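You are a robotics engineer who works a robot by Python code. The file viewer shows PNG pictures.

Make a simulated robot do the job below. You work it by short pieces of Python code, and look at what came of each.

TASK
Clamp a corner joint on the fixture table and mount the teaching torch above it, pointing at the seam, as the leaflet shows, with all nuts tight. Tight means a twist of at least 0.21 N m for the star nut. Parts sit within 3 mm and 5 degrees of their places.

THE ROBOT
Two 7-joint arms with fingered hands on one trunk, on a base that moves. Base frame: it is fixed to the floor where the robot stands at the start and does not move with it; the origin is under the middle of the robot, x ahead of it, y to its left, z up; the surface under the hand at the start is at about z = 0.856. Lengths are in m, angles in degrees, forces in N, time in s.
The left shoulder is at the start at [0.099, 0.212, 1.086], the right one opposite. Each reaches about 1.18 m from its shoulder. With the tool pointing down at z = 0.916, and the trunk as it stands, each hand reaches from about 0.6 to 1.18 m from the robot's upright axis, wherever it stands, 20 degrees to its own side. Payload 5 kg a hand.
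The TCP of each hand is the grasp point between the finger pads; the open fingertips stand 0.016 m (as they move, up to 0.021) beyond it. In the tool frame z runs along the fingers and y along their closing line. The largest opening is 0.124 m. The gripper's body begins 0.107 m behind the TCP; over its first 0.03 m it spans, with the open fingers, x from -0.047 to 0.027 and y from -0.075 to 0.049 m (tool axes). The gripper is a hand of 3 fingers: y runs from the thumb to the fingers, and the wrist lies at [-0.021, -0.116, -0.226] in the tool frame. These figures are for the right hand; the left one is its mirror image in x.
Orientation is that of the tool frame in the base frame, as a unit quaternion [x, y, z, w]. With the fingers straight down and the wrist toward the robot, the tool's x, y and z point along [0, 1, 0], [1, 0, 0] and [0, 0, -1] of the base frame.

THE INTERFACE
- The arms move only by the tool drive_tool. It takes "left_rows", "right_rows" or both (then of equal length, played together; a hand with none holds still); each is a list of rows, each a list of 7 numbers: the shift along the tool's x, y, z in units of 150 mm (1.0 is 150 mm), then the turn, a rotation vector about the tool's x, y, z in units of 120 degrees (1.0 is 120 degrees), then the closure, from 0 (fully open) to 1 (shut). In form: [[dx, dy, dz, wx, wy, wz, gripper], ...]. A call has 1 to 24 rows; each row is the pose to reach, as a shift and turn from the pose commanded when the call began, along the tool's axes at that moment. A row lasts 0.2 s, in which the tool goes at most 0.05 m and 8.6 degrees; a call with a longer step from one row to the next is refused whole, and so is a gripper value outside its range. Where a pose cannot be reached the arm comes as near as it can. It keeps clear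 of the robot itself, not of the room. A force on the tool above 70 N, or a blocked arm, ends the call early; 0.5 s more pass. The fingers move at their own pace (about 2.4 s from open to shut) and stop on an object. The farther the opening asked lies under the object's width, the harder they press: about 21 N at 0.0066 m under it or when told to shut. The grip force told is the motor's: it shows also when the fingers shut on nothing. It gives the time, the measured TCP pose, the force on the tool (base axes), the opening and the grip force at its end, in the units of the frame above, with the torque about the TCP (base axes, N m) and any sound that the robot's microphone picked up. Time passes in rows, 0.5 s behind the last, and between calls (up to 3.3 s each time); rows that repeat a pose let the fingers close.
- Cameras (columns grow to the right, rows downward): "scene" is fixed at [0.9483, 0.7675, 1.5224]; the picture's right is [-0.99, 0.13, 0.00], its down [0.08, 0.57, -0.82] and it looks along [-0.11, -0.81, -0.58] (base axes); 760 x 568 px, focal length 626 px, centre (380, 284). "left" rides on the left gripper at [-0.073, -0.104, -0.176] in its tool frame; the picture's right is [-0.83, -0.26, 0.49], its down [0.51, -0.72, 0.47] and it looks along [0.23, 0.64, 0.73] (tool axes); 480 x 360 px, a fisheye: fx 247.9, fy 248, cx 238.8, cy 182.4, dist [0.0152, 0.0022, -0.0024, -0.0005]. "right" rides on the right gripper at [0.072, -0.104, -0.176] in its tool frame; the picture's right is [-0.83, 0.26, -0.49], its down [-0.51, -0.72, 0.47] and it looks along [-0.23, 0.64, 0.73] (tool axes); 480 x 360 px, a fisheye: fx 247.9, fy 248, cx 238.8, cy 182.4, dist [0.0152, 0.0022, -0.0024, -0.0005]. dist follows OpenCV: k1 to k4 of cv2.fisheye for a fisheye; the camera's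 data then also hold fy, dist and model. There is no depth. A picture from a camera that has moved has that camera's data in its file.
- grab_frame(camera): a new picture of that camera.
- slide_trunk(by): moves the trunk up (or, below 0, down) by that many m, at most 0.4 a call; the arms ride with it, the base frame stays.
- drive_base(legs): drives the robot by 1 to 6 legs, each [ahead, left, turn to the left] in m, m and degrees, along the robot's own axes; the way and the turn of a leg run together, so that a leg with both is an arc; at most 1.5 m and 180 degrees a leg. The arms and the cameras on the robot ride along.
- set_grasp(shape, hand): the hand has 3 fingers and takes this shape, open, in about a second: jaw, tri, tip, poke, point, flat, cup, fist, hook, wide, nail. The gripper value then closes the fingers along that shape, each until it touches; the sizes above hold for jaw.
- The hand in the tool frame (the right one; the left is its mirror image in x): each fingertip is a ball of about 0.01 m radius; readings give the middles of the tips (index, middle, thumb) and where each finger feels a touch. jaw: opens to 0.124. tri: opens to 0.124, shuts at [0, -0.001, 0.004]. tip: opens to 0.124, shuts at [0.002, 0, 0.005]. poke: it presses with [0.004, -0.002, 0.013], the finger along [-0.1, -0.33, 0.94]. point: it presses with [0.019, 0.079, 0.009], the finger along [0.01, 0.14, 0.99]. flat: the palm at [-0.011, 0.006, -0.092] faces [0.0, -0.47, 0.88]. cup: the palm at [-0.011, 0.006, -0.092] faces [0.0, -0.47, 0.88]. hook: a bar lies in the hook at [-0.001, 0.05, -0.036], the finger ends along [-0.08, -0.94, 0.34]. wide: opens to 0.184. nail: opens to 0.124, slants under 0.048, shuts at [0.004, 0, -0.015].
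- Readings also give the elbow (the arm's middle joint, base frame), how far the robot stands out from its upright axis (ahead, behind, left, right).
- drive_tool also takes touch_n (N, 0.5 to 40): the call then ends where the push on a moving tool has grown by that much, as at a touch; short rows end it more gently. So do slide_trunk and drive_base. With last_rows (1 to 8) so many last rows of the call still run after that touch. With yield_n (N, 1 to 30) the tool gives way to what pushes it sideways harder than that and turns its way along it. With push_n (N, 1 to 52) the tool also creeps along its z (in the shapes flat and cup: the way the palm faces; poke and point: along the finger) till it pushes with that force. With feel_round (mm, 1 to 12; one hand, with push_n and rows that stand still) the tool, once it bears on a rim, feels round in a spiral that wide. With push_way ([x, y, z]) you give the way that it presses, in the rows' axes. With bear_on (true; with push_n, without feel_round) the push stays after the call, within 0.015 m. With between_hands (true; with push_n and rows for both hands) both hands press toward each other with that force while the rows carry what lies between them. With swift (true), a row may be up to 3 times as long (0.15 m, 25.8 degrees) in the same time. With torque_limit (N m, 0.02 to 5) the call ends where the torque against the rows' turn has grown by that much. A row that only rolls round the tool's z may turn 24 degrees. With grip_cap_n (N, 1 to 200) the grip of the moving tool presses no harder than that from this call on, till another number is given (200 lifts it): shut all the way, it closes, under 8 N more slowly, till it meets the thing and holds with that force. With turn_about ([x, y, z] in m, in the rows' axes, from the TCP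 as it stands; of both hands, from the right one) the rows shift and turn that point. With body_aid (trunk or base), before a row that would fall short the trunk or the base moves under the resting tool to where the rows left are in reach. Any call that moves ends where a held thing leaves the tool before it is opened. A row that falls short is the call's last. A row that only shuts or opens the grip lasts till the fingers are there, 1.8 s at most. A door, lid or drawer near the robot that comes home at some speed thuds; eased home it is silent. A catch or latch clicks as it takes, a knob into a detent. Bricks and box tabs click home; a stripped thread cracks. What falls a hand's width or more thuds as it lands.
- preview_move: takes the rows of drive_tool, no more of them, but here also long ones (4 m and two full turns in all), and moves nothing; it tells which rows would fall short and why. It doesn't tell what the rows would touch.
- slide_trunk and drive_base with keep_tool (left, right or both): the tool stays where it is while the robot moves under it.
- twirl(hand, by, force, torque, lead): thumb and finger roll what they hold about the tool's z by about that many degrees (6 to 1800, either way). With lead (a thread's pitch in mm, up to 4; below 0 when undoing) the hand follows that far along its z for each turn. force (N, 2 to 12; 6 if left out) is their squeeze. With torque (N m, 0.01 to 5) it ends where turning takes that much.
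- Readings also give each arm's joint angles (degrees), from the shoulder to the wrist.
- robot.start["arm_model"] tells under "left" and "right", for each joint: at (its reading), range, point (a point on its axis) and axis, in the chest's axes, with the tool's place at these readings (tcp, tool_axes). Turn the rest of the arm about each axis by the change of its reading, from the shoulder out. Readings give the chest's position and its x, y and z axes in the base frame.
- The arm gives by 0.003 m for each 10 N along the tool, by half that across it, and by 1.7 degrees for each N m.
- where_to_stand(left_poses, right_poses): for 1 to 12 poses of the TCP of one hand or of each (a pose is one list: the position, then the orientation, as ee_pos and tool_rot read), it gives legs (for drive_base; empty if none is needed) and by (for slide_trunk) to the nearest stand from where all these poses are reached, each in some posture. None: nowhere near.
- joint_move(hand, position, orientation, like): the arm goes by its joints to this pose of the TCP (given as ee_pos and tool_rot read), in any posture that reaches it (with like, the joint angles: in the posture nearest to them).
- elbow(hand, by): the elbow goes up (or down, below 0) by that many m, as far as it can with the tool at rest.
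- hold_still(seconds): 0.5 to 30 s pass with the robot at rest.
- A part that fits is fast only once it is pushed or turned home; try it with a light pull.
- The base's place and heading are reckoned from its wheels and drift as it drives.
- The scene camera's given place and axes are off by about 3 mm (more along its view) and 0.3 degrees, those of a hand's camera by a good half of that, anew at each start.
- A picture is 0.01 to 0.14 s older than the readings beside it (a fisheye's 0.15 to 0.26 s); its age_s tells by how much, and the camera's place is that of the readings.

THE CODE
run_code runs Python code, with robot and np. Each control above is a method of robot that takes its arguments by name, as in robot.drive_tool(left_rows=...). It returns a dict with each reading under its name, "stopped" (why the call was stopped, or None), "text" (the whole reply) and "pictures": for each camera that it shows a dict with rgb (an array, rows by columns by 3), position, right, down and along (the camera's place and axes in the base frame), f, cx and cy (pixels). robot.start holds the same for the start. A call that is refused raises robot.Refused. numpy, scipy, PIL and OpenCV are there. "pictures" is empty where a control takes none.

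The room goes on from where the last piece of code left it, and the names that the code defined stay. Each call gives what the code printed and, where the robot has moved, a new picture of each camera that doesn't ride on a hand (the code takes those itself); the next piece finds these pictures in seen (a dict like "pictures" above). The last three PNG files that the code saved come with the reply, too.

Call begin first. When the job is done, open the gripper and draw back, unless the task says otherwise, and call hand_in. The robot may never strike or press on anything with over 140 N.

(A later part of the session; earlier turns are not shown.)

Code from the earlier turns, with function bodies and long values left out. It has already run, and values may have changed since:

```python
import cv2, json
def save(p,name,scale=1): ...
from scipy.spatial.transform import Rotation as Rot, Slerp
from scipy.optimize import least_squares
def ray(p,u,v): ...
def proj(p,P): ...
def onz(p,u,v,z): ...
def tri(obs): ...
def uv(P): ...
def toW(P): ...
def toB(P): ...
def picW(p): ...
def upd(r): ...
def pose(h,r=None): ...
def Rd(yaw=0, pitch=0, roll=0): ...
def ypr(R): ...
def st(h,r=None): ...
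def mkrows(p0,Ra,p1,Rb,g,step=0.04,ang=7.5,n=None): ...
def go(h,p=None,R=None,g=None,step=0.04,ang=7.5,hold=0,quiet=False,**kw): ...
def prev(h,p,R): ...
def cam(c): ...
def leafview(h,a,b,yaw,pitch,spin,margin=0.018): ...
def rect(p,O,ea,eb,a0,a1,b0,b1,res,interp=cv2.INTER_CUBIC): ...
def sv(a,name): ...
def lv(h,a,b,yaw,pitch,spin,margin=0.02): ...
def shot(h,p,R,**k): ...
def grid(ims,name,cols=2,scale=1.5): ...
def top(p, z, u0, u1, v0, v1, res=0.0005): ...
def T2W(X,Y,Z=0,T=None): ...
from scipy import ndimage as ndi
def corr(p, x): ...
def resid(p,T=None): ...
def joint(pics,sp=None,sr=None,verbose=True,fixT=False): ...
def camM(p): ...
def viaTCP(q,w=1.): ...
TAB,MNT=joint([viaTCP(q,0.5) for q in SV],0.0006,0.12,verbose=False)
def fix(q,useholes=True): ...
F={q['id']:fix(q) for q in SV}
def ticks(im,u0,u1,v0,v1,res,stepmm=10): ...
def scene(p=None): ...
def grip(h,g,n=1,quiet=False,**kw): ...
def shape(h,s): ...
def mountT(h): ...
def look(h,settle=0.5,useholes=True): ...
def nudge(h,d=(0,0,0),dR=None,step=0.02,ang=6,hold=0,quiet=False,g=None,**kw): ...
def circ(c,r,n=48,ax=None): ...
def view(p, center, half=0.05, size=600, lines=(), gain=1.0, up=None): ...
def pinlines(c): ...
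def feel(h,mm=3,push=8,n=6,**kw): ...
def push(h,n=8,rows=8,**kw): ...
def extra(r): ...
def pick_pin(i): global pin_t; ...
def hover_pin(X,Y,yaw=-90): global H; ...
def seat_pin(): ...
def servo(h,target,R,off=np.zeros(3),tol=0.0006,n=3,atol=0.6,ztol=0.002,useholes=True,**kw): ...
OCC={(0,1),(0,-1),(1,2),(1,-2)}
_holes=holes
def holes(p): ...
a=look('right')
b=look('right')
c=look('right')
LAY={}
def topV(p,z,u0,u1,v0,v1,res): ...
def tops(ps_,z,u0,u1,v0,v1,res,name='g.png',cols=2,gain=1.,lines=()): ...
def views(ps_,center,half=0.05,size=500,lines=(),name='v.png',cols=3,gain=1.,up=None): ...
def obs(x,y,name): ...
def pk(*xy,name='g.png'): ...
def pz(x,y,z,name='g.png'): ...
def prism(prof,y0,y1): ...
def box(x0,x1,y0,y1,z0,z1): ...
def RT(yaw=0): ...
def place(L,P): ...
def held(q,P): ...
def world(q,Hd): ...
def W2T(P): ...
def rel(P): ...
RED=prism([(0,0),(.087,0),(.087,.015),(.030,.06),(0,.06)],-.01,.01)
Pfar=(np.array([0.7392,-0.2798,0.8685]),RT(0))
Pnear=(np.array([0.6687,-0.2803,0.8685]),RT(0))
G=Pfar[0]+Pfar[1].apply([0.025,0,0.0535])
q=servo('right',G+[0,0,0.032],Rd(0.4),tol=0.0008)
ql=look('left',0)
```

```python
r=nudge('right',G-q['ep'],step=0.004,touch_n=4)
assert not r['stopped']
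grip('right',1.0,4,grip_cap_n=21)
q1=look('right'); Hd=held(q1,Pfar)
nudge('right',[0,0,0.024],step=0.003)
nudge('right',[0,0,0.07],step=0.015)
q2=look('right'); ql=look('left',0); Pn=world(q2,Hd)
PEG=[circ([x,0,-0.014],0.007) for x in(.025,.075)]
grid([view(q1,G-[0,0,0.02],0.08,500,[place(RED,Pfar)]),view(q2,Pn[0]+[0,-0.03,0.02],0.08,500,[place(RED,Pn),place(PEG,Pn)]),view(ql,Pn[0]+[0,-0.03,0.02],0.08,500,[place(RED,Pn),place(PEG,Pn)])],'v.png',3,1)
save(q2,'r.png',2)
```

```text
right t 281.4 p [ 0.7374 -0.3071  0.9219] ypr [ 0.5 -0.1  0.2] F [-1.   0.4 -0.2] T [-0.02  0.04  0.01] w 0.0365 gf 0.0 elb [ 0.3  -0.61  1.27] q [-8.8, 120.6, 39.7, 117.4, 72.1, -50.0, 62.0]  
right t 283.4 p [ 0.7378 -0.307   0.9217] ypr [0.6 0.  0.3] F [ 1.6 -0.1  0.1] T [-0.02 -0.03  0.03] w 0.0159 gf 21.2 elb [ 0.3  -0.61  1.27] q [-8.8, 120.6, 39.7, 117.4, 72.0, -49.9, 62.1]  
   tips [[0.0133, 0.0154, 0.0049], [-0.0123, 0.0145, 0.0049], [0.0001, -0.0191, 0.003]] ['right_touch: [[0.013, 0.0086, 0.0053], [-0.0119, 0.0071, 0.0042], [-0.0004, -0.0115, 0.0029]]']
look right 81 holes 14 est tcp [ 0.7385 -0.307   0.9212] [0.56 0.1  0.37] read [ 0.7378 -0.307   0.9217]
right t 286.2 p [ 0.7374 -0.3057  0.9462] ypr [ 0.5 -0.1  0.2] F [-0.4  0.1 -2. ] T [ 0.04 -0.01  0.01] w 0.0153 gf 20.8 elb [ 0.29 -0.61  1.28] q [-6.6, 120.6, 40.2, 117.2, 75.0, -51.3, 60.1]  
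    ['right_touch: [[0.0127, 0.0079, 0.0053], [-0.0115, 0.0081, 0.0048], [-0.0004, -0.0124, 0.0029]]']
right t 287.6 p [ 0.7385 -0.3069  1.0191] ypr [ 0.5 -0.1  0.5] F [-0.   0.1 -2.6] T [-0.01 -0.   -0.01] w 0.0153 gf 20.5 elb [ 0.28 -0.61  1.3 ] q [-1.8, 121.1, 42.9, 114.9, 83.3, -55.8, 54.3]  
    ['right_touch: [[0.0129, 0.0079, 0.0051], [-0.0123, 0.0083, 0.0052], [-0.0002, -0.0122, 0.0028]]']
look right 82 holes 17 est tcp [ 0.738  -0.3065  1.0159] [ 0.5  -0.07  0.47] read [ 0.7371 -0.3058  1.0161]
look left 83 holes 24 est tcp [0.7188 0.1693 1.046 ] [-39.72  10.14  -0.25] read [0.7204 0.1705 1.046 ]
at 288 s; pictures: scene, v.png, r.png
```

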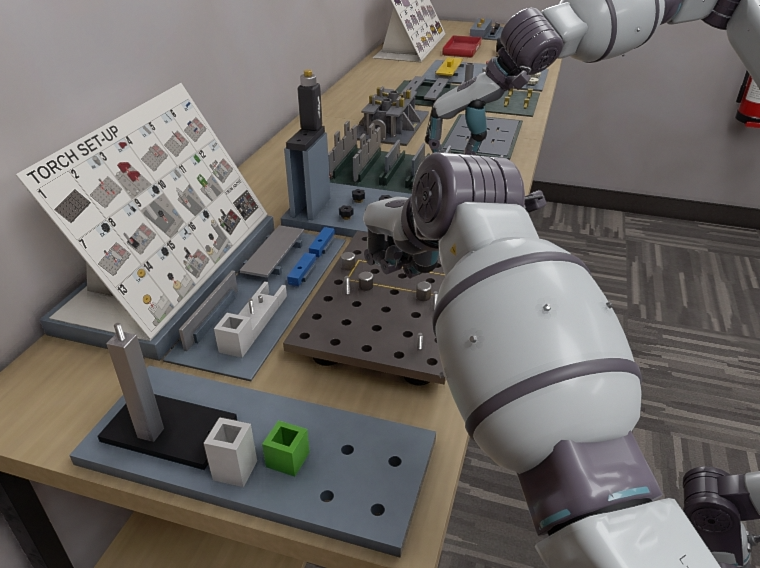

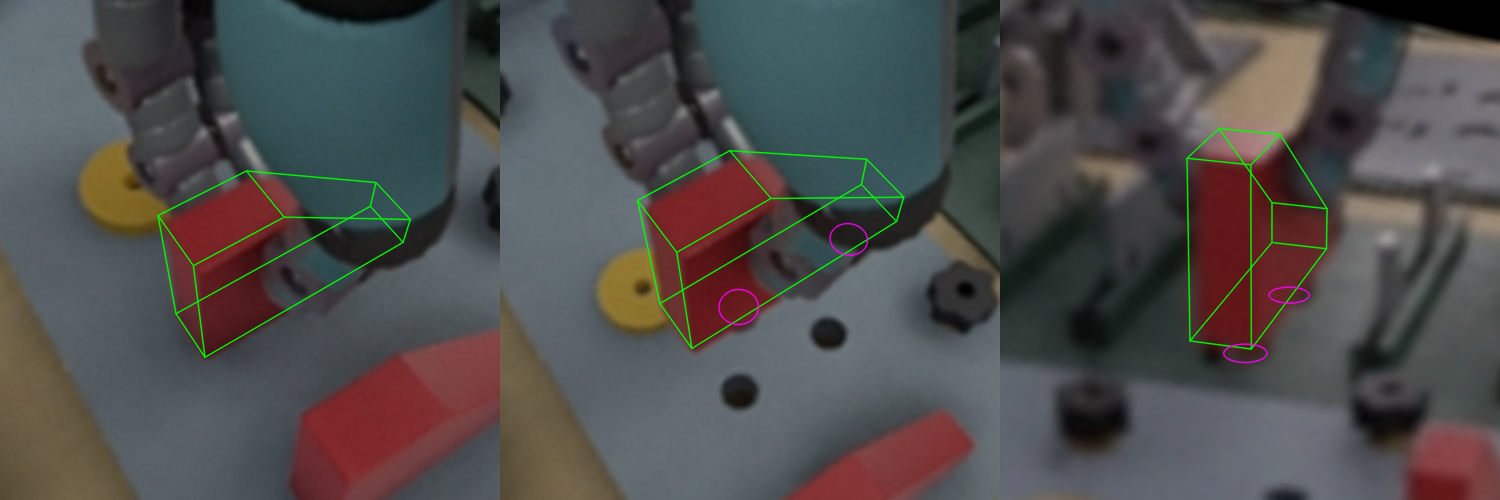

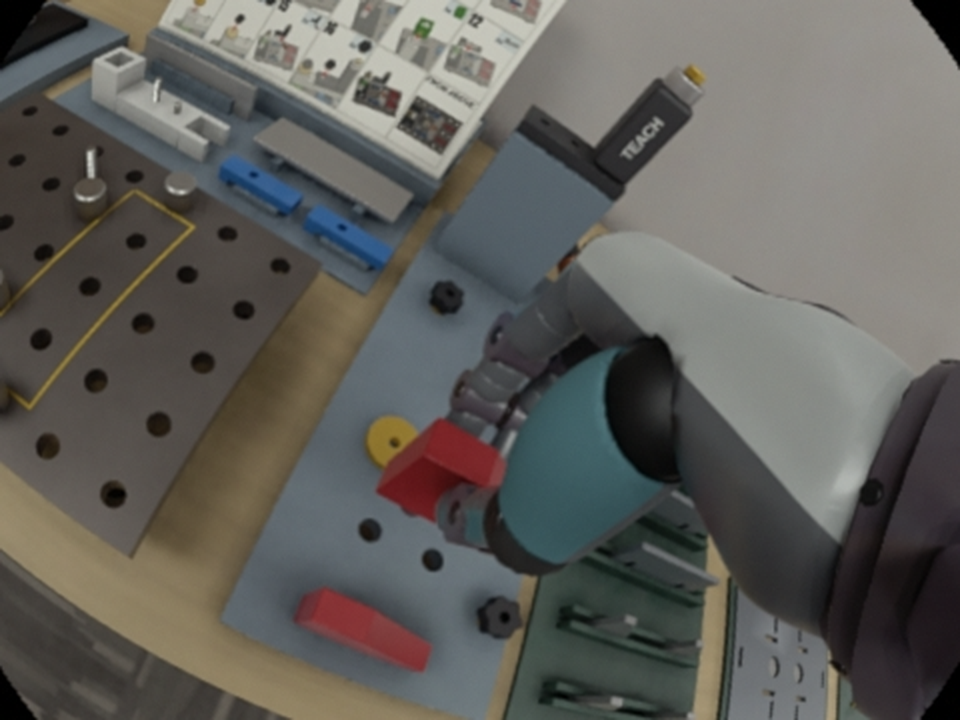

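```python
from scipy.spatial import ConvexHull
def hulls(solids): return [ConvexHull(np.vstack(s)).equations for s in solids]
def samples(L,ds=0.0012,trim=0.0012):
    P=[];T=[]
    for s in L:
        for a,b in zip(s[:-1],s[1:]):
            l=np.linalg.norm(b-a)
            if l<1e-6: continue
            ts=[l/2] if l<3*trim else np.arange(trim,l-trim+1e-9,ds)
            for t in ts: P.append(a+(b-a)*t/l); T.append((b-a)/l)
    return np.array(P),np.array(T)
def visible(Pm,o,Hs):
    vis=np.ones(len(Pm),bool); D=o-Pm
    for E in Hs:
        a=Pm@E[:,:3].T+E[:,3]+0.0002; b=D@E[:,:3].T
        with np.errstate(divide='ignore',invalid='ignore'):
            t=-a/b
        lo=np.where(b<0,t,-np.inf).max(1); hi=np.where(b>0,t,np.inf).min(1); bad=((b==0)&(a>0)).any(1)
        vis&=~((np.maximum(lo,0)<np.minimum(hi,1))&~bad)
    return vis
def moved(P,x,piv): 
    R=Rot.from_rotvec(x[3:]); c=P[0]+P[1].apply(piv); return (c+R.apply(P[0]-c)+x[:3],R*P[1])
def efit(pics,L,P0,solids=None,test=None,sp=0.003,sr=3.,ranges=(3,2,1.5,1.2),thr=3.,poses=None,verbose=True,masks=None):
    Pm,Tm=samples(L); Hs=hulls(solids or [L]); piv=Pm.mean(0); x=np.zeros(6)
    sig=np.r_[np.broadcast_to(sp,3),np.radians(np.broadcast_to(sr,3))]
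    for Rg in ranges:
        P=moved(P0,x,piv); data=[]
        for k,p in enumerate(pics):
            v=visible(Pm,P[1].inv().apply(p['position']-P[0]),Hs); A=P[0]+P[1].apply(Pm[v]); m=proj(p,A); t=proj(p,A+1e-4*P[1].apply(Tm[v]))-m
            tl=np.linalg.norm(t,axis=1); t/=tl[:,None]; n=np.c_[-t[:,1],t[:,0]]; H_,W_=p['rgb'].shape[:2]
            ok=(m[:,0]>6)&(m[:,0]<W_-6)&(m[:,1]>6)&(m[:,1]<H_-6)
            if masks and masks[k] is not None: ok&=masks[k](A)
            s=np.arange(-Rg-1,Rg+1.01,0.25); img=np.asarray(p['rgb']).astype(np.float32); prof=0
            if len(m)==0: continue
            for dt in(-0.7,0,0.7):
                g=(m[:,None]+n[:,None]*s[None,:,None]+t[:,None]*dt).astype(np.float32)
                prof=prof+cv2.remap(img,g[...,0],g[...,1],cv2.INTER_CUBIC)/3
            gr=np.linalg.norm(ndi.gaussian_filter1d(prof,1.5,axis=1,order=1),axis=2)*4
            loc=(gr[:,1:-1]>=gr[:,:-2])&(gr[:,1:-1]>=gr[:,2:])&(abs(s[1:-1])<=Rg)
            sc=np.where(loc,gr[:,1:-1]*np.exp(-0.5*(s[1:-1]/Rg)**2),0); j=sc.argmax(1)+1; i=np.arange(len(j))
            a,b,c=gr[i,j-1],gr[i,j],gr[i,j+1]; off=s[j]+0.25*np.clip(0.5*(a-c)/(a-2*b+c-1e-9),-1,1)
            ok&=(sc.max(1)>0)&(b>thr)
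            if test is not None: ok&=test(prof[i,np.clip(j-6,0,len(s)-1)])|test(prof[i,np.clip(j+6,0,len(s)-1)])
            w=np.sqrt(np.minimum(1,b/12)*np.minimum(1,tl*12))
            data.append((p,Pm[v][ok],(m+n*off[:,None])[ok],n[ok],w[ok]))
        def f(x):
            P=moved(P0,x,piv)
            e=np.concatenate([((proj(p,P[0]+P[1].apply(A))-m)*n).sum(1)*w for p,A,m,n,w in data if len(A)])/0.35
            return np.r_[np.sign(e)*np.sqrt(np.log1p(e**2))*0.6,x/sig]
        s_=least_squares(f,x,x_scale=1e-3); x=s_.x
    sd=np.sqrt(np.diag(np.linalg.inv(s_.jac.T@s_.jac)))
    if verbose: print('efit n',[len(d[1]) for d in data],'shift mm',(x[:3]*1e3).round(1),'rot',np.degrees(x[3:]).round(1),'sd',(sd[:3]*1e3).round(2),np.degrees(sd[3:]).round(2))
    return moved(P0,x,piv)
def vis_lines(L,P,p,solids=None):
    Pm,Tm=samples(L,0.002,0.001); v=visible(Pm,P[1].inv().apply(p['position']-P[0]),hulls(solids or [L]))
    return [P[0]+P[1].apply(np.array([a-t*0.0004,a+t*0.0004])) for a,t in zip(Pm[v],Tm[v])]
def show(pics,L,P,half=0.07,size=520,solids=None,more=(),name='v.png',gain=1.2,center=None,cols=3):
    c=P[0]+P[1].apply((np.vstack(L).min(0)+np.vstack(L).max(0))/2) if center is None else center
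    Vs=[view(p,c,half,size,[vis_lines(L,P,p,solids)]+list(more),gain) for p in pics]; grid(Vs,name,min(cols,len(Vs)),1)
    LAY[name]=dict(kind='view',ps=Vs,cols=min(cols,len(Vs)),H=size,W=size)
isred=lambda c:(c[:,0]>1.45*c[:,1])&(c[:,0]>1.45*c[:,2])
for uvp in((370/2,530/2),(432/2,560/2)):
    print('tray hole in part frame',Pfar[1].inv().apply(onz(q2,*uvp,0.8685)-Pfar[0]))
Pn=efit([q2],RED,world(q2,Hd),test=isred); Hd=held(q2,Pn)
def tool_for(P,Hd):
    R=P[1]*Hd[1].inv(); return P[0]-R.apply(Hd[0]),R
go('left',[0.74,0.13,1.0],Rd(-40,10),quiet=True)
Tg=(T2W(0.075,0.05,0.03),RT(0)); p,R=tool_for(Tg,Hd); print(p,ypr(R))
go('right',[p[0],p[1],1.016],R,quiet=True); go('right',p,R)
q=look('right'); ql=look('left',0)
Pn=efit([q,ql],RED,world(q,Hd),test=isred); rel(Pn); Hd=held(q,Pn)
show([q,ql],RED,Pn,more=[place(PEG,Pn)],size=700)
```

```text
tray hole in part frame [ 0.024  -0.0013  0.    ]
tray hole in part frame [ 0.0736 -0.0017  0.    ]
efit n [215] shift mm [-3.4  0.3  0.6] rot [ 0.8 -1.1 -1.5] sd [0.47 0.19 0.82] [0.23 0.25 0.35]
[ 0.82   -0.1049  0.9859] [ 2.0402 -1.0673 -0.4365]
right t 292.5 p [ 0.8198 -0.1059  0.9852] ypr [ 2.3 -1.1 -0.5] F [ 1.1 -0.6 -3.1] T [ 0.02 -0.06  0.01] w 0.0161 gf 21.1 elb [ 0.44 -0.48  1.3 ] q [-22.3, 142.7, 60.9, 103.7, 79.0, -59.6, 67.7]  
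    ['right_touch: [[0.0136, 0.0084, 0.0052], [-0.0132, 0.0083, 0.0043], [-0.0002, -0.0115, 0.0024]]']
look right 84 holes 10 est tcp [ 0.8192 -0.1058  0.9844] [ 2.34 -1.2  -0.32] read [ 0.8199 -0.106   0.9853]
look left 85 holes 20 est tcp [0.7363 0.1283 1.0015] [-40.33  10.11  -0.04] read [0.7366 0.1295 1.0021]
efit n [208, 286] shift mm [ 0.8 -0.1 -0.5] rot [0.4 0.6 2. ] sd [0.16 0.11 0.21] [0.18 0.16 0.26]
   in table frame mm [75.8 48.1 28.3] xyz deg [-0.7   0.55  2.29]
at 293 s; pictures: scene, v.png
```

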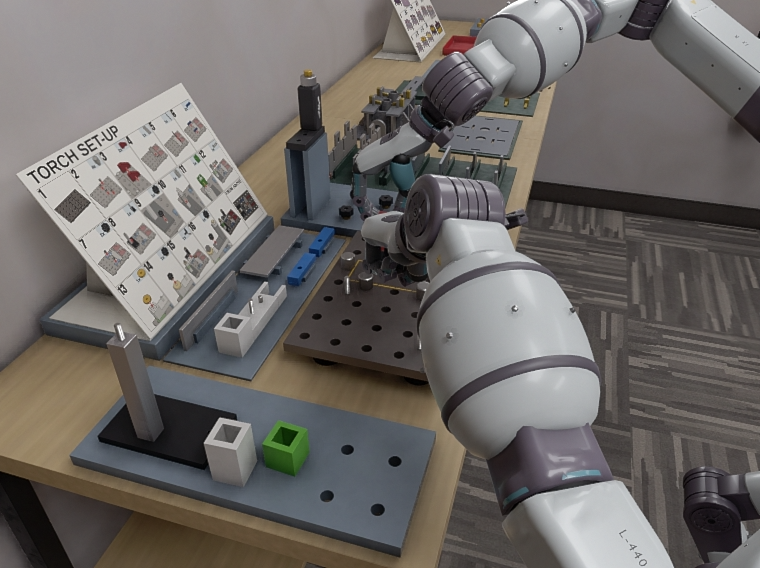

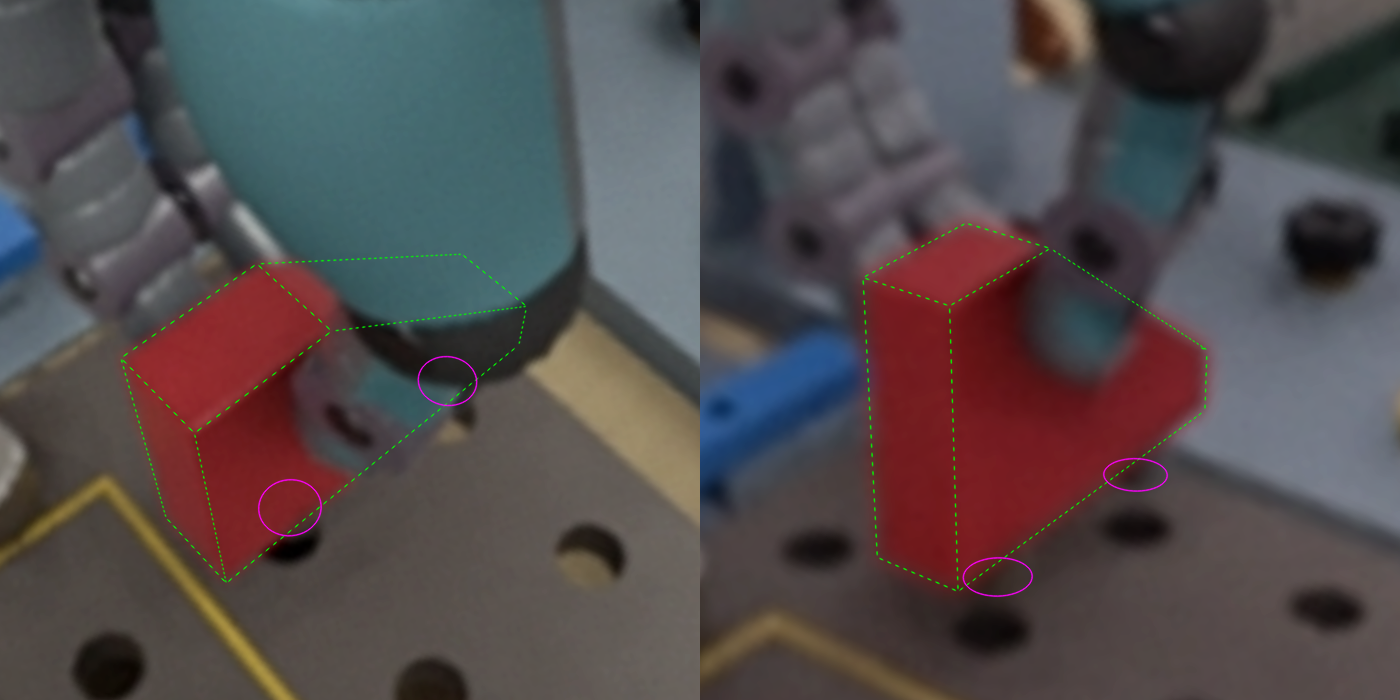

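```python
def other(h): return 'left' if h=='right' else 'right'
def measure(h,L,obs_=True,sc=False,**k):
    global Hd,Pn,PC
    q=look(h); PC=[q]+([look(other(h),0)] if obs_ else [])+([scene()] if sc else [])
    Pn=efit(PC,L,world(q,Hd),**k); rel(Pn); Hd=held(q,Pn); return q
def move_part(h,q,Tg,gain=1.,ref=np.zeros(3),amin=0.35,**kw):
    P=world(q,Hd); dR=Tg[1]*P[1].inv(); a=np.degrees(dR.magnitude())
    dR=Rot.from_rotvec(dR.as_rotvec()*(0 if a<amin else 0.75 if a<1.2 else 1))
    c=P[0]+P[1].apply(ref); e=Tg[0]+Tg[1].apply(ref)-c; e=np.where(abs(e)<0.004,0.75*e,e)
    newp=c+e+dR.apply(q['ep']-c)
    return nudge(h,newp-q['ep'],dR=dR,quiet=True,**kw)
def servo_part(h,L,Tg,ref=np.zeros(3),tol=0.0006,atol=0.6,n=3,mk={},**kw):
    for i in range(n+1):
        q=measure(h,L,**mk); e=Tg[0]+Tg[1].apply(ref)-Pn[0]-Pn[1].apply(ref); a=np.degrees((Tg[1]*Pn[1].inv()).magnitude())
        print('   err',(e*1e3).round(1),round(a,2))
        if (np.linalg.norm(e[:2])<tol and abs(e[2])<0.002 and a<atol) or i==n: return q
        move_part(h,q,Tg,ref=ref,**kw)
Tg=(T2W(0.0757,0.05,0.020),RT(0))
q=servo_part('right',RED,Tg,ref=np.array([.05,0,-.01]),mk=dict(test=isred),touch_n=5)
z0=q['ep'][2]-W2T(Pn[0])[2]; print('seat z expected',z0)
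r=nudge('right',[0,0,-0.024],step=0.002,touch_n=6)
q=measure('right',RED,test=isred); show(PC,RED,Pn,size=600)
```

```text
look right 86 holes 10 est tcp [ 0.8193 -0.1059  0.9844] [ 2.33 -1.21 -0.31] read [ 0.8199 -0.106   0.9853]
look left 87 holes 20 est tcp [0.7362 0.1283 1.0016] [-40.33  10.1   -0.03] read [0.7366 0.1295 1.0021]
efit n [216, 289] shift mm [ 0.  0. -0.] rot [-0.1 -0.  -0.1] sd [0.16 0.11 0.21] [0.18 0.17 0.26]
   in table frame mm [75.8 48.3 28.3] xyz deg [-0.67  0.49  2.18]
   err [-0.1 -0.  -7.8] 2.34
look right 88 holes 10 est tcp [ 0.82   -0.1051  0.9773] [ 0.04 -0.43 -0.89] read [ 0.8191 -0.1052  0.9794]
look left 89 holes 19 est tcp [0.7362 0.1283 1.0016] [-40.33  10.09  -0.04] read [0.7366 0.1294 1.0021]
efit n [194, 279] shift mm [ 0.  -0.1  0. ] rot [0.4 0.2 0.5] sd [0.17 0.12 0.21] [0.16 0.18 0.28]
   in table frame mm [75.4 50.4 21.1] xyz deg [-0.06  0.26  0.39]
   err [-0.7 -0.4 -0.9] 0.47
look right 90 holes 11 est tcp [ 0.8191 -0.1042  0.9772] [ 0.03 -0.45 -0.92] read [ 0.8195 -0.1048  0.9797]
look left 91 holes 19 est tcp [0.7362 0.1283 1.0015] [-40.33  10.11  -0.03] read [0.7366 0.1295 1.0022]
efit n [207, 290] shift mm [-0.1 -0.   0.1] rot [-0.2 -0.1 -0.4] sd [0.17 0.12 0.21] [0.16 0.16 0.27]
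   in table frame mm [74.7 49.8 20.9] xyz deg [ 0.06 -0.02 -0.07]
   err [ 0.3 -1.  -0.9] 0.09
look right 92 holes 11 est tcp [ 0.818  -0.1047  0.9758] [ 0.04 -0.39 -0.89] read [ 0.8177 -0.1055  0.976 ]
look left 93 holes 19 est tcp [0.7362 0.1283 1.0015] [-40.33  10.09  -0.03] read [0.7366 0.1295 1.0021]
efit n [215, 285] shift mm [-0.2  0.1  0. ] rot [ 0.2 -0.1 -0.3] sd [0.18 0.11 0.22] [0.16 0.16 0.27]
   in table frame mm [74.9 48.8 19.7] xyz deg [ 0.22  0.2  -0.36]
   err [ 1.5 -0.8  0.5] 0.47
seat z expected 0.9561080433951286
right t 299.6 p [ 0.8164 -0.1057  0.9722] ypr [-0.3 -0.3 -1.3] F [-0.2 -1.1  1.5] T [ 0.02 -0.    0.  ] w 0.0162 gf 20.5 elb [ 0.45 -0.48  1.29] q [-23.4, 142.9, 61.5, 105.1, 75.4, -61.8, 72.5] STOP: stopped in row 7 (right hand): the force on the tool changed by as much as was asked; the commanded pose now lies on the row's line, as far along as the tool got
    ['right_touch: [[0.0131, 0.0085, 0.0054], [-0.0127, 0.0075, 0.0049], [0.0, -0.0127, 0.0029]]']
look right 94 holes 10 est tcp [ 0.8161 -0.105   0.9702] [-0.24 -0.35 -1.05] read [ 0.8165 -0.1059  0.9723]
look left 95 holes 20 est tcp [0.736  0.1283 1.0017] [-40.31  10.11  -0.02] read [0.7371 0.1287 1.0022]
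efit n [218, 281] shift mm [0.  0.  0.6] rot [-0.5 -0.6 -0.1] sd [0.17 0.11 0.22] [0.17 0.16 0.26]
   in table frame mm [75.6 47.4 14.3] xyz deg [ 0.88 -0.46 -0.77]
at 300 s; pictures: scene, v.png
```

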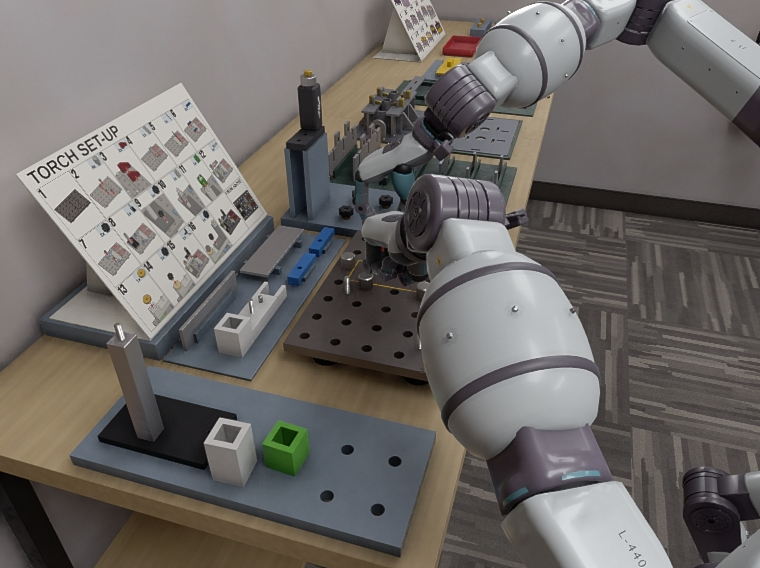

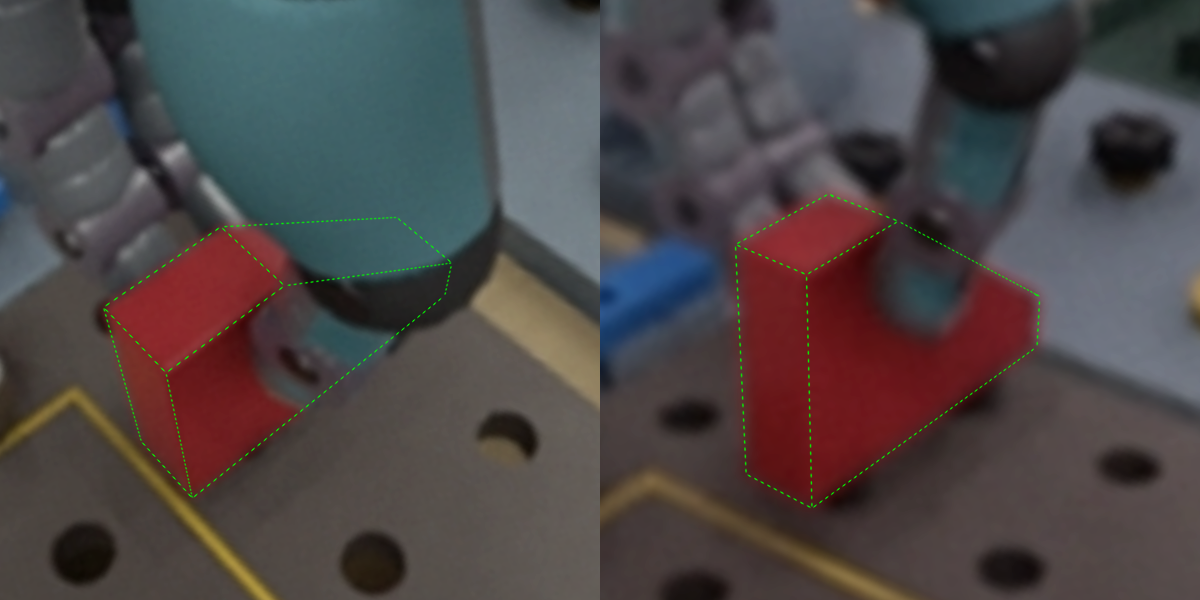

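```python
nudge('right',[0.0026,0,0.0003],dR=Rot.from_euler('z',0.7,degrees=True))
q=measure('right',RED,test=isred)
r=feel('right',3,9)
q=measure('right',RED,test=isred); show(PC,RED,Pn,size=600)
```

```text
right t 300.7 p [ 0.8172 -0.1057  0.971 ] ypr [ 0.5 -0.7 -1.2] F [-0.3 -0.5 -2.4] T [ 0.02 -0.04  0.05] w 0.0158 gf 20.6 elb [ 0.45 -0.47  1.29] q [-23.6, 143.0, 61.6, 104.4, 76.2, -61.5, 71.0]  
    ['right_touch: [[0.0132, 0.0079, 0.0052], [-0.0135, 0.0086, 0.006], [-0.0005, -0.0119, 0.0032]]']
look right 96 holes 11 est tcp [ 0.8186 -0.1052  0.9703] [ 0.53 -0.67 -1.14] read [ 0.8174 -0.1057  0.9713]
look left 97 holes 19 est tcp [0.7362 0.1282 1.0017] [-40.33  10.07  -0.03] read [0.7373 0.1287 1.0021]
efit n [202, 283] shift mm [ 0.1 -0.2 -0.6] rot [0.4 0.5 0.2] sd [0.17 0.12 0.21] [0.16 0.16 0.26]
   in table frame mm [75.9 49.  13.9] xyz deg [ 0.08 -0.19  0.26]
right t 318.9 p [ 0.8197 -0.1079  0.9579] ypr [ 0.6 -0.3 -1.1] F [2.9 3.5 2.4] T [ 0.01 -0.03  0.11] w 0.0147 gf 21.5 elb [ 0.45 -0.47  1.29] q [-23.2, 143.3, 59.2, 104.8, 75.2, -59.2, 72.3]  
    ['right_touch: [[0.0122, 0.0087, 0.0043], [-0.0132, 0.0077, 0.0051], [0.0007, -0.0122, 0.003]]', 'the right tool went since the first touch: [0.0002, -0.0017, 0.0003]']
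look right 98 holes 12 est tcp [ 0.8199 -0.107   0.9565] [ 0.61 -0.4  -1.1 ] read [ 0.8197 -0.1079  0.9579]
look left 99 holes 20 est tcp [0.736  0.1286 1.0018] [-40.33  10.12  -0.03] read [0.7371 0.129  1.0022]
efit n [224, 293] shift mm [-0.4  1.2  0.3] rot [ 1.1  0.3 -0. ] sd [0.18 0.12 0.23] [0.17 0.16 0.25]
   in table frame mm [76.  49.9  1.2] xyz deg [0.09 0.94 0.33]
at 319 s; pictures: scene, v.png
```

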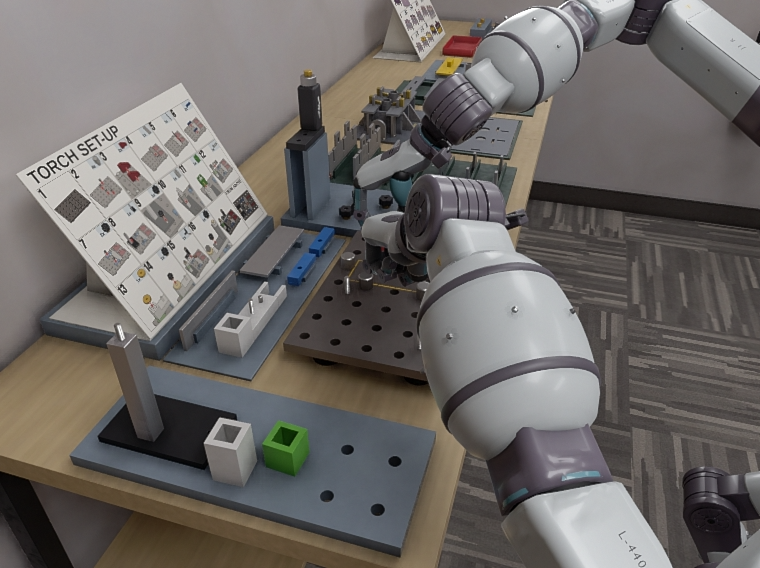

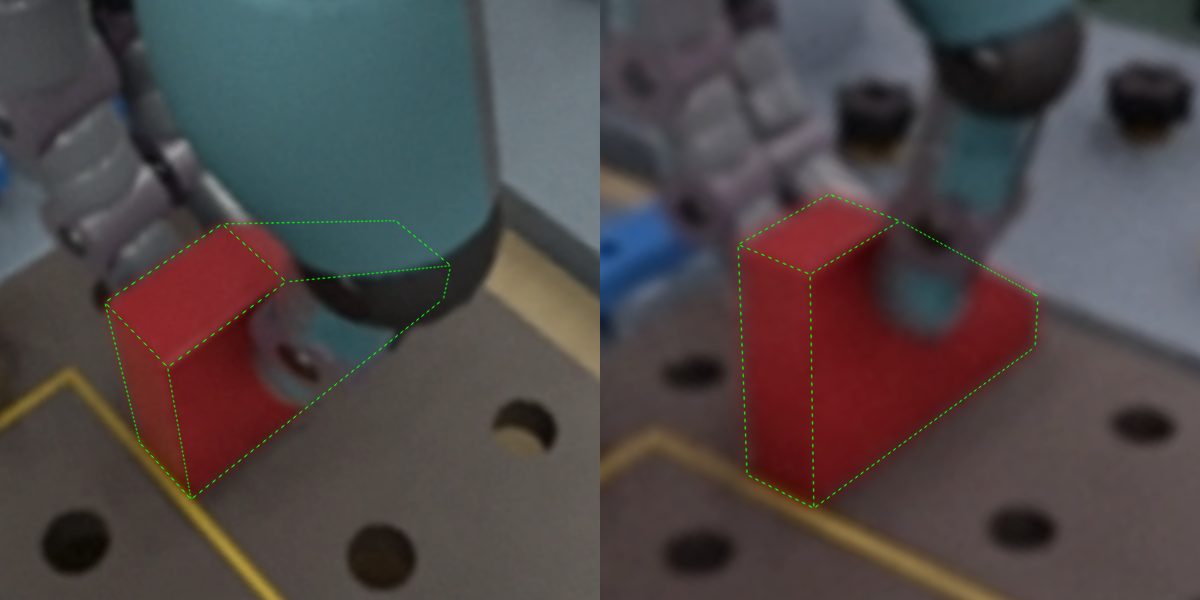

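```python
grip('right',0.70,2,quiet=True); nudge('right',[0,0,0.05],step=0.012,quiet=True)
q=look('right'); ql=look('left',0); RED1=efit([q,ql],RED,Pn,test=isred); rel(RED1)
OCC|={(2,1),(3,1)}
G=Pnear[0]+Pnear[1].apply([0.027,0,0.0535])
go('right',[G[0],G[1],1.0],Rd(0.4),g=0.70,quiet=True)
q=servo('right',G+[0,0,0.030],Rd(0.4),tol=0.0008)
Pnear=efit([q,F[76],F[75]],RED,Pnear,test=isred); G=Pnear[0]+Pnear[1].apply([0.027,0.001,0.0535])
r=nudge('right',G-q['ep'],step=0.004,touch_n=4)
assert not r['stopped']
grip('right',1.0,4,grip_cap_n=21)
q1=look('right'); Hd=held(q1,efit([q1],RED,Pnear,test=isred,sp=0.002,sr=1))
nudge('right',[0,0,0.024],step=0.003,quiet=True)
nudge('right',[0,0,0.07],step=0.015)
Tg=(T2W(0.0757,-0.05,0.03),RT(0)); p,R=tool_for(Tg,Hd); print(p,ypr(R))
go('right',[p[0],p[1],1.016],R,quiet=True); go('right',p,R)
q=measure('right',RED,test=isred)
Tg=(T2W(0.0757,-0.05,0.018),RT(0))
q=servo_part('right',RED,Tg,ref=np.array([.05,0,-.01]),mk=dict(test=isred),touch_n=5,tol=0.0008)
show(PC,RED,Pn,size=600)
```

```text
look right 100 holes 12 est tcp [ 0.8204 -0.1075  1.0046] [ 0.63 -0.49 -1.1 ] read [ 0.8199 -0.1084  1.005 ]
look left 101 holes 19 est tcp [0.736  0.1283 1.0017] [-40.32  10.08  -0.04] read [0.737  0.1288 1.0023]
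efit n [243, 329] shift mm [-0.1 -0.  -0.1] rot [-0.   0.5  0. ] sd [0.13 0.12 0.21] [0.17 0.15 0.25]
   in table frame mm [76.  49.6  1. ] xyz deg [-0.37  0.9   0.34]
look right 102 holes 17 est tcp [ 0.6665 -0.3092  0.9978] [0.13 0.   0.03] read [ 0.6664 -0.3095  0.9983]
   err mm [  2.4   1.9 -45.8] ang 0.28
look right 103 holes 15 est tcp [ 0.6678 -0.3076  0.9533] [0.11 0.04 0.04] read [ 0.6679 -0.3077  0.9532]
   err mm [ 1.1  0.3 -1.3] ang 0.3
look right 104 holes 16 est tcp [ 0.6696 -0.3072  0.9537] [0.12 0.01 0.03] read [ 0.6697 -0.3075  0.9544]
   err mm [-0.7 -0.1 -1.7] ang 0.29
efit n [245, 383, 342] shift mm [-0.4  0.2  1. ] rot [ 0.4 -0.2 -0.1] sd [0.05 0.08 0.18] [0.14 0.09 0.09]
right t 330.4 p [ 0.6688 -0.3058  0.9228] ypr [ 0.1 -0.1 -0.1] F [0.7 0.2 0.6] T [ 0.03 -0.01  0.  ] w 0.0376 gf 0.1 elb [ 0.26 -0.65  1.19] q [-17.7, 108.9, 55.8, 127.5, 67.2, -63.3, 61.7]  
right t 332.4 p [ 0.6693 -0.306   0.9226] ypr [ 0.1  0.  -0.2] F [ 2.4 -0.6  0.3] T [-0.04 -0.06  0.  ] w 0.0138 gf 21.4 elb [ 0.26 -0.65  1.19] q [-17.8, 108.9, 55.8, 127.5, 67.1, -63.3, 61.8]  
   tips [[0.0128, 0.015, 0.0052], [-0.0128, 0.0153, 0.0056], [0.0001, -0.0196, 0.0029]] ['right_touch: [[0.0136, 0.0085, 0.0053], [-0.0117, 0.0076, 0.0049], [0.0, -0.0121, 0.0025]]']
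look right 105 holes 13 est tcp [ 0.6701 -0.3052  0.9221] [ 0.14  0.15 -0.06] read [ 0.6692 -0.3061  0.9226]
efit n [203] shift mm [-1.3 -0.1 -0.6] rot [ 0.  -1.1 -0.6] sd [0.46 0.21 0.81] [0.24 0.24 0.41]
right t 336.5 p [ 0.6687 -0.3045  1.017 ] ypr [ 0.1 -0.   0. ] F [ 0.7  0.2 -2.4] T [0.01 0.   0.02] w 0.0133 gf 21.2 elb [ 0.25 -0.65  1.22] q [-11.9, 109.9, 61.2, 124.8, 77.7, -69.6, 56.3]  
    ['right_touch: [[0.0132, 0.0074, 0.0051], [-0.0106, 0.0069, 0.0046], [0.0003, -0.0133, 0.0031]]']
[ 0.7205 -0.1041  0.9869] [ 0.9101 -1.1718 -0.4781]
right t 339.1 p [ 0.7206 -0.1061  0.9874] ypr [ 1.  -0.8 -0.6] F [ 0.2 -0.1 -3.2] T [ 0.02 -0.02  0.01] w 0.0133 gf 21.7 elb [ 0.41 -0.51  1.3 ] q [-19.6, 137.0, 63.1, 119.1, 74.8, -66.4, 78.2]  
    ['right_touch: [[0.0131, 0.0075, 0.0048], [-0.0114, 0.0072, 0.0052], [-0.0001, -0.0126, 0.0029]]']
look right 106 holes 16 est tcp [ 0.7206 -0.1051  0.986 ] [ 1.04 -0.8  -0.54] read [ 0.7206 -0.1062  0.9873]
look left 107 holes 16 est tcp [0.7364 0.1282 1.0014] [-40.31  10.1   -0.05] read [0.7374 0.1294 1.0021]
efit n [202, 268] shift mm [ 0.3  0.6 -1.2] rot [1.3 0.6 0.8] sd [0.16 0.11 0.26] [0.19 0.16 0.24]
   in table frame mm [ 75.7 -50.   28.7] xyz deg [-0.17  1.27  0.96]
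look right 108 holes 16 est tcp [ 0.7206 -0.1051  0.9861] [ 1.04 -0.82 -0.53] read [ 0.7206 -0.1062  0.9873]
look left 109 holes 16 est tcp [0.7363 0.1283 1.0014] [-40.33  10.1   -0.07] read [0.7374 0.1294 1.0022]
efit n [205, 267] shift mm [-0.2  0.1  0.2] rot [-0.1 -0.1 -0.2] sd [0.17 0.12 0.26] [0.2  0.16 0.25]
   in table frame mm [ 75.6 -50.1  29. ] xyz deg [-0.13  1.15  0.8 ]
   err [ -0.6  -0.3 -10. ] 1.41
look right 110 holes 16 est tcp [ 0.7202 -0.1037  0.9758] [ 0.2  -0.85 -1.74] read [ 0.7192 -0.1039  0.9777]
look left 111 holes 16 est tcp [0.7363 0.1283 1.0014] [-40.32  10.13  -0.03] read [0.7374 0.1292 1.0022]
efit n [210, 261] shift mm [-0.1 -0.5 -0.3] rot [ 0.2 -0.2 -1.5] sd [0.16 0.13 0.28] [0.2  0.16 0.22]
   in table frame mm [ 75.7 -49.2  17.9] xyz deg [-0.    0.1  -1.55]
   err [0.5 0.  0.1] 1.55
look right 112 holes 16 est tcp [ 0.7202 -0.1038  0.9759] [ 1.67 -0.79 -1.76] read [ 0.7207 -0.1031  0.9772]
look left 113 holes 16 est tcp [0.7362 0.1284 1.0015] [-40.31  10.12  -0.03] read [0.7374 0.1295 1.0022]
efit n [209, 264] shift mm [-0.1 -0.1  0.4] rot [-0.2 -0.1 -0.9] sd [0.18 0.12 0.27] [0.2  0.15 0.26]
   in table frame mm [ 76.1 -49.3  18.2] xyz deg [ 0.11 -0.15 -1.01]
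   err [ 0.1  0.4 -0.4] 1.02
look right 114 holes 15 est tcp [ 0.7214 -0.1035  0.9759] [ 2.2  -0.83 -1.64] read [ 0.721  -0.1033  0.977 ]
look left 115 holes 16 est tcp [0.7362 0.1283 1.0014] [-40.32  10.12  -0.05] read [0.7374 0.1294 1.0022]
efit n [209, 265] shift mm [ 0.1 -0.2 -0.1] rot [0.2 0.  0.5] sd [0.17 0.12 0.26] [0.19 0.16 0.24]
   in table frame mm [ 75.8 -48.5  18.3] xyz deg [ 0.03  0.19 -0.  ]
   err [-1.5  0.1 -0.1] 0.19
at 344 s; pictures: scene, v.png
```

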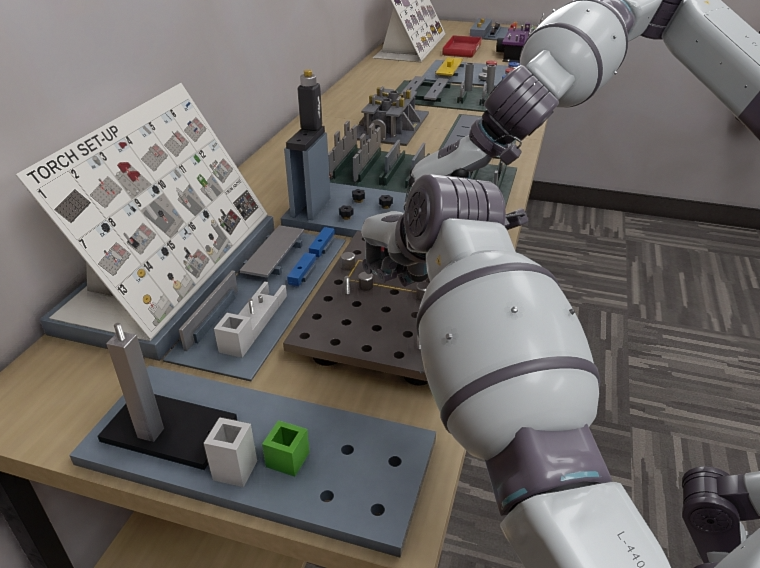

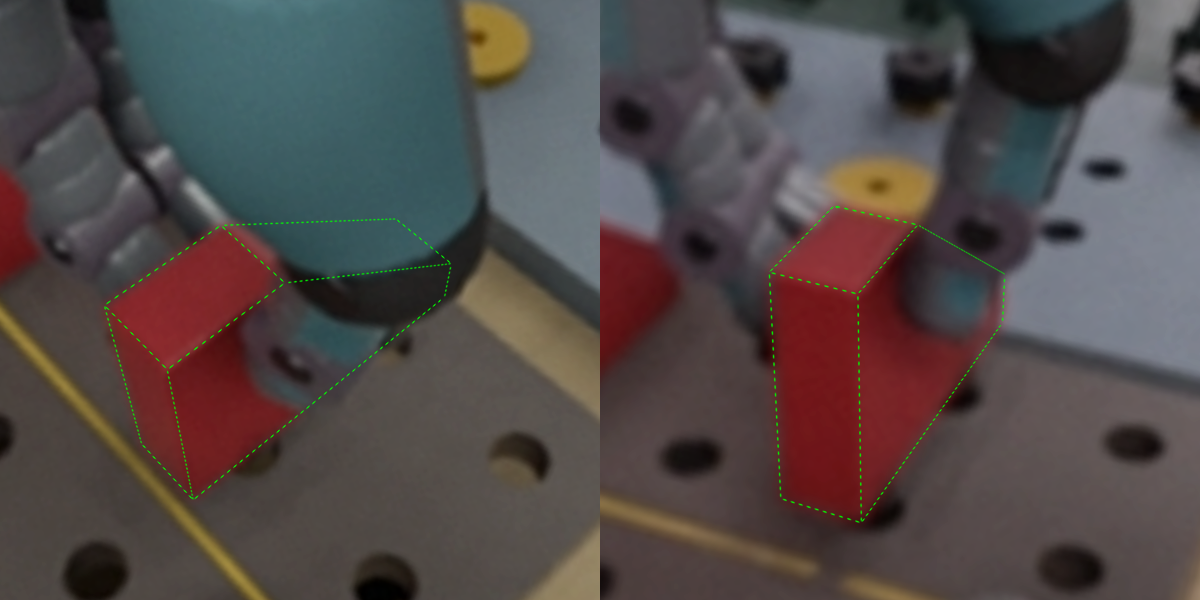

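```python
r=nudge('right',[-0.0008,0,-0.001],quiet=True)
r=nudge('right',[0,0,-0.02],step=0.002,touch_n=6)
q=measure('right',RED,test=isred)
if W2T(Pn[0])[2]>0.004:
    push('right',8,8); q=measure('right',RED,test=isred)
if W2T(Pn[0])[2]>0.004:
    feel('right',3,9); q=measure('right',RED,test=isred)
show(PC,RED,Pn,size=600)
```

```text
right t 347.1 p [ 0.7212 -0.1048  0.9591] ypr [ 2.2 -0.9 -1.7] F [ 0.   0.  -0.9] T [ 0.04 -0.01 -0.04] w 0.013 gf 20.9 elb [ 0.42 -0.51  1.29] q [-20.9, 137.6, 61.9, 119.6, 72.4, -65.6, 78.8] STOP: stopped in row 11 (right hand): the force on the tool changed by as much as was asked; the commanded pose now lies on the row's line, as far along as the tool got
    ['right_touch: [[0.0117, 0.0085, 0.0046], [-0.0117, 0.0073, 0.0049], [-0.0002, -0.013, 0.003]]']
look right 116 holes 16 est tcp [ 0.7208 -0.1035  0.958 ] [ 2.14 -0.84 -1.63] read [ 0.7212 -0.1051  0.959 ]
look left 117 holes 16 est tcp [0.7361 0.1283 1.0015] [-40.3   10.1   -0.05] read [0.7372 0.1294 1.0023]
efit n [214, 242] shift mm [-0.5 -0.   0.6] rot [-0.5  0.2  0.4] sd [0.19 0.12 0.28] [0.21 0.16 0.3 ]
   in table frame mm [ 76.  -49.9   0.7] xyz deg [-0.16 -0.32  0.36]
at 348 s; pictures: scene, v.png
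```

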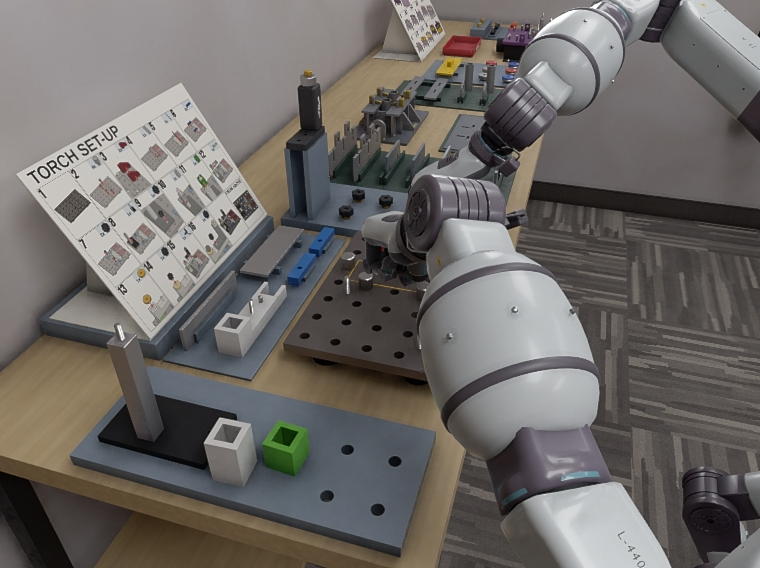

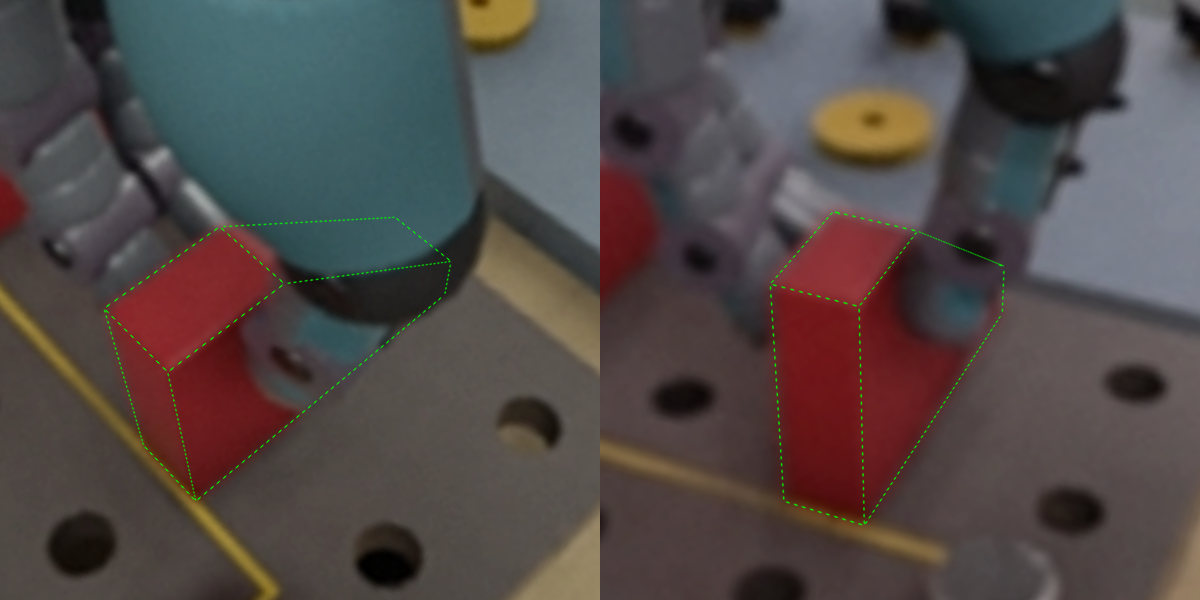

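```python
grip('right',0.70,2,quiet=True); nudge('right',[0,0,0.06],step=0.012,quiet=True)
OCC|={(2,-1),(3,-1)}
q=look('right'); ql=look('left',0); RED2=efit([q,ql],RED,Pn,test=isred); rel(RED2)
go('left',[0.74,0.25,1.06],Rd(-30,10),quiet=True)
shape('right','fist')
go('right',[0.97,-0.14,1.02],Rd(0,0),quiet=True); a=look('right')
go('right',[0.99,0.0,1.0],Rd(0,0),quiet=True); b=look('right')
go('right',[0.90,-0.10,1.02],Rd(-20,5),quiet=True); c=look('right')
tops([a,b,c,F[14],F[13],F[37]],0.88,0.93,1.09,-0.22,0.02,0.0003,cols=2)
tops([F[16],F[23]],0.904,0.66,0.87,-0.10,0.04,0.00025,name='g2.png',lines=[[T2W(np.array([.0125,.076,.076,.0125,.0125]),np.array([-.0875,-.0875,.0875,.0875,-.0875]),np.zeros(5))]])
```

```text
look right 118 holes 15 est tcp [ 0.7207 -0.1048  1.0189] [ 2.14 -0.86 -1.74] read [ 0.7215 -0.1043  1.0194]
look left 119 holes 16 est tcp [0.736  0.1282 1.0016] [-40.31  10.13  -0.04] read [0.7372 0.1294 1.0023]
efit n [268, 328] shift mm [ 0.2 -0.3 -0.7] rot [0.8 0.1 0.2] sd [0.1  0.13 0.21] [0.17 0.15 0.17]
   in table frame mm [ 76.  -49.9   0.5] xyz deg [-0.22  0.43  0.54]
look right 120 holes 3 est tcp [ 0.9585 -0.1361  1.0191] [ 0.27 -0.02 -0.05] read [ 0.9587 -0.1365  1.0199]
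look right 121 holes 3 est tcp [ 0.9585 -0.136   1.019 ] [ 0.25 -0.02 -0.03] read [ 0.9588 -0.1366  1.0198]
look right 122 holes 5 est tcp [ 0.9236 -0.1149  1.0182] [-12.19   3.09   0.19] read [ 0.9239 -0.1151  1.0188]
at 360 s; pictures: scene, g.png, g2.png
```

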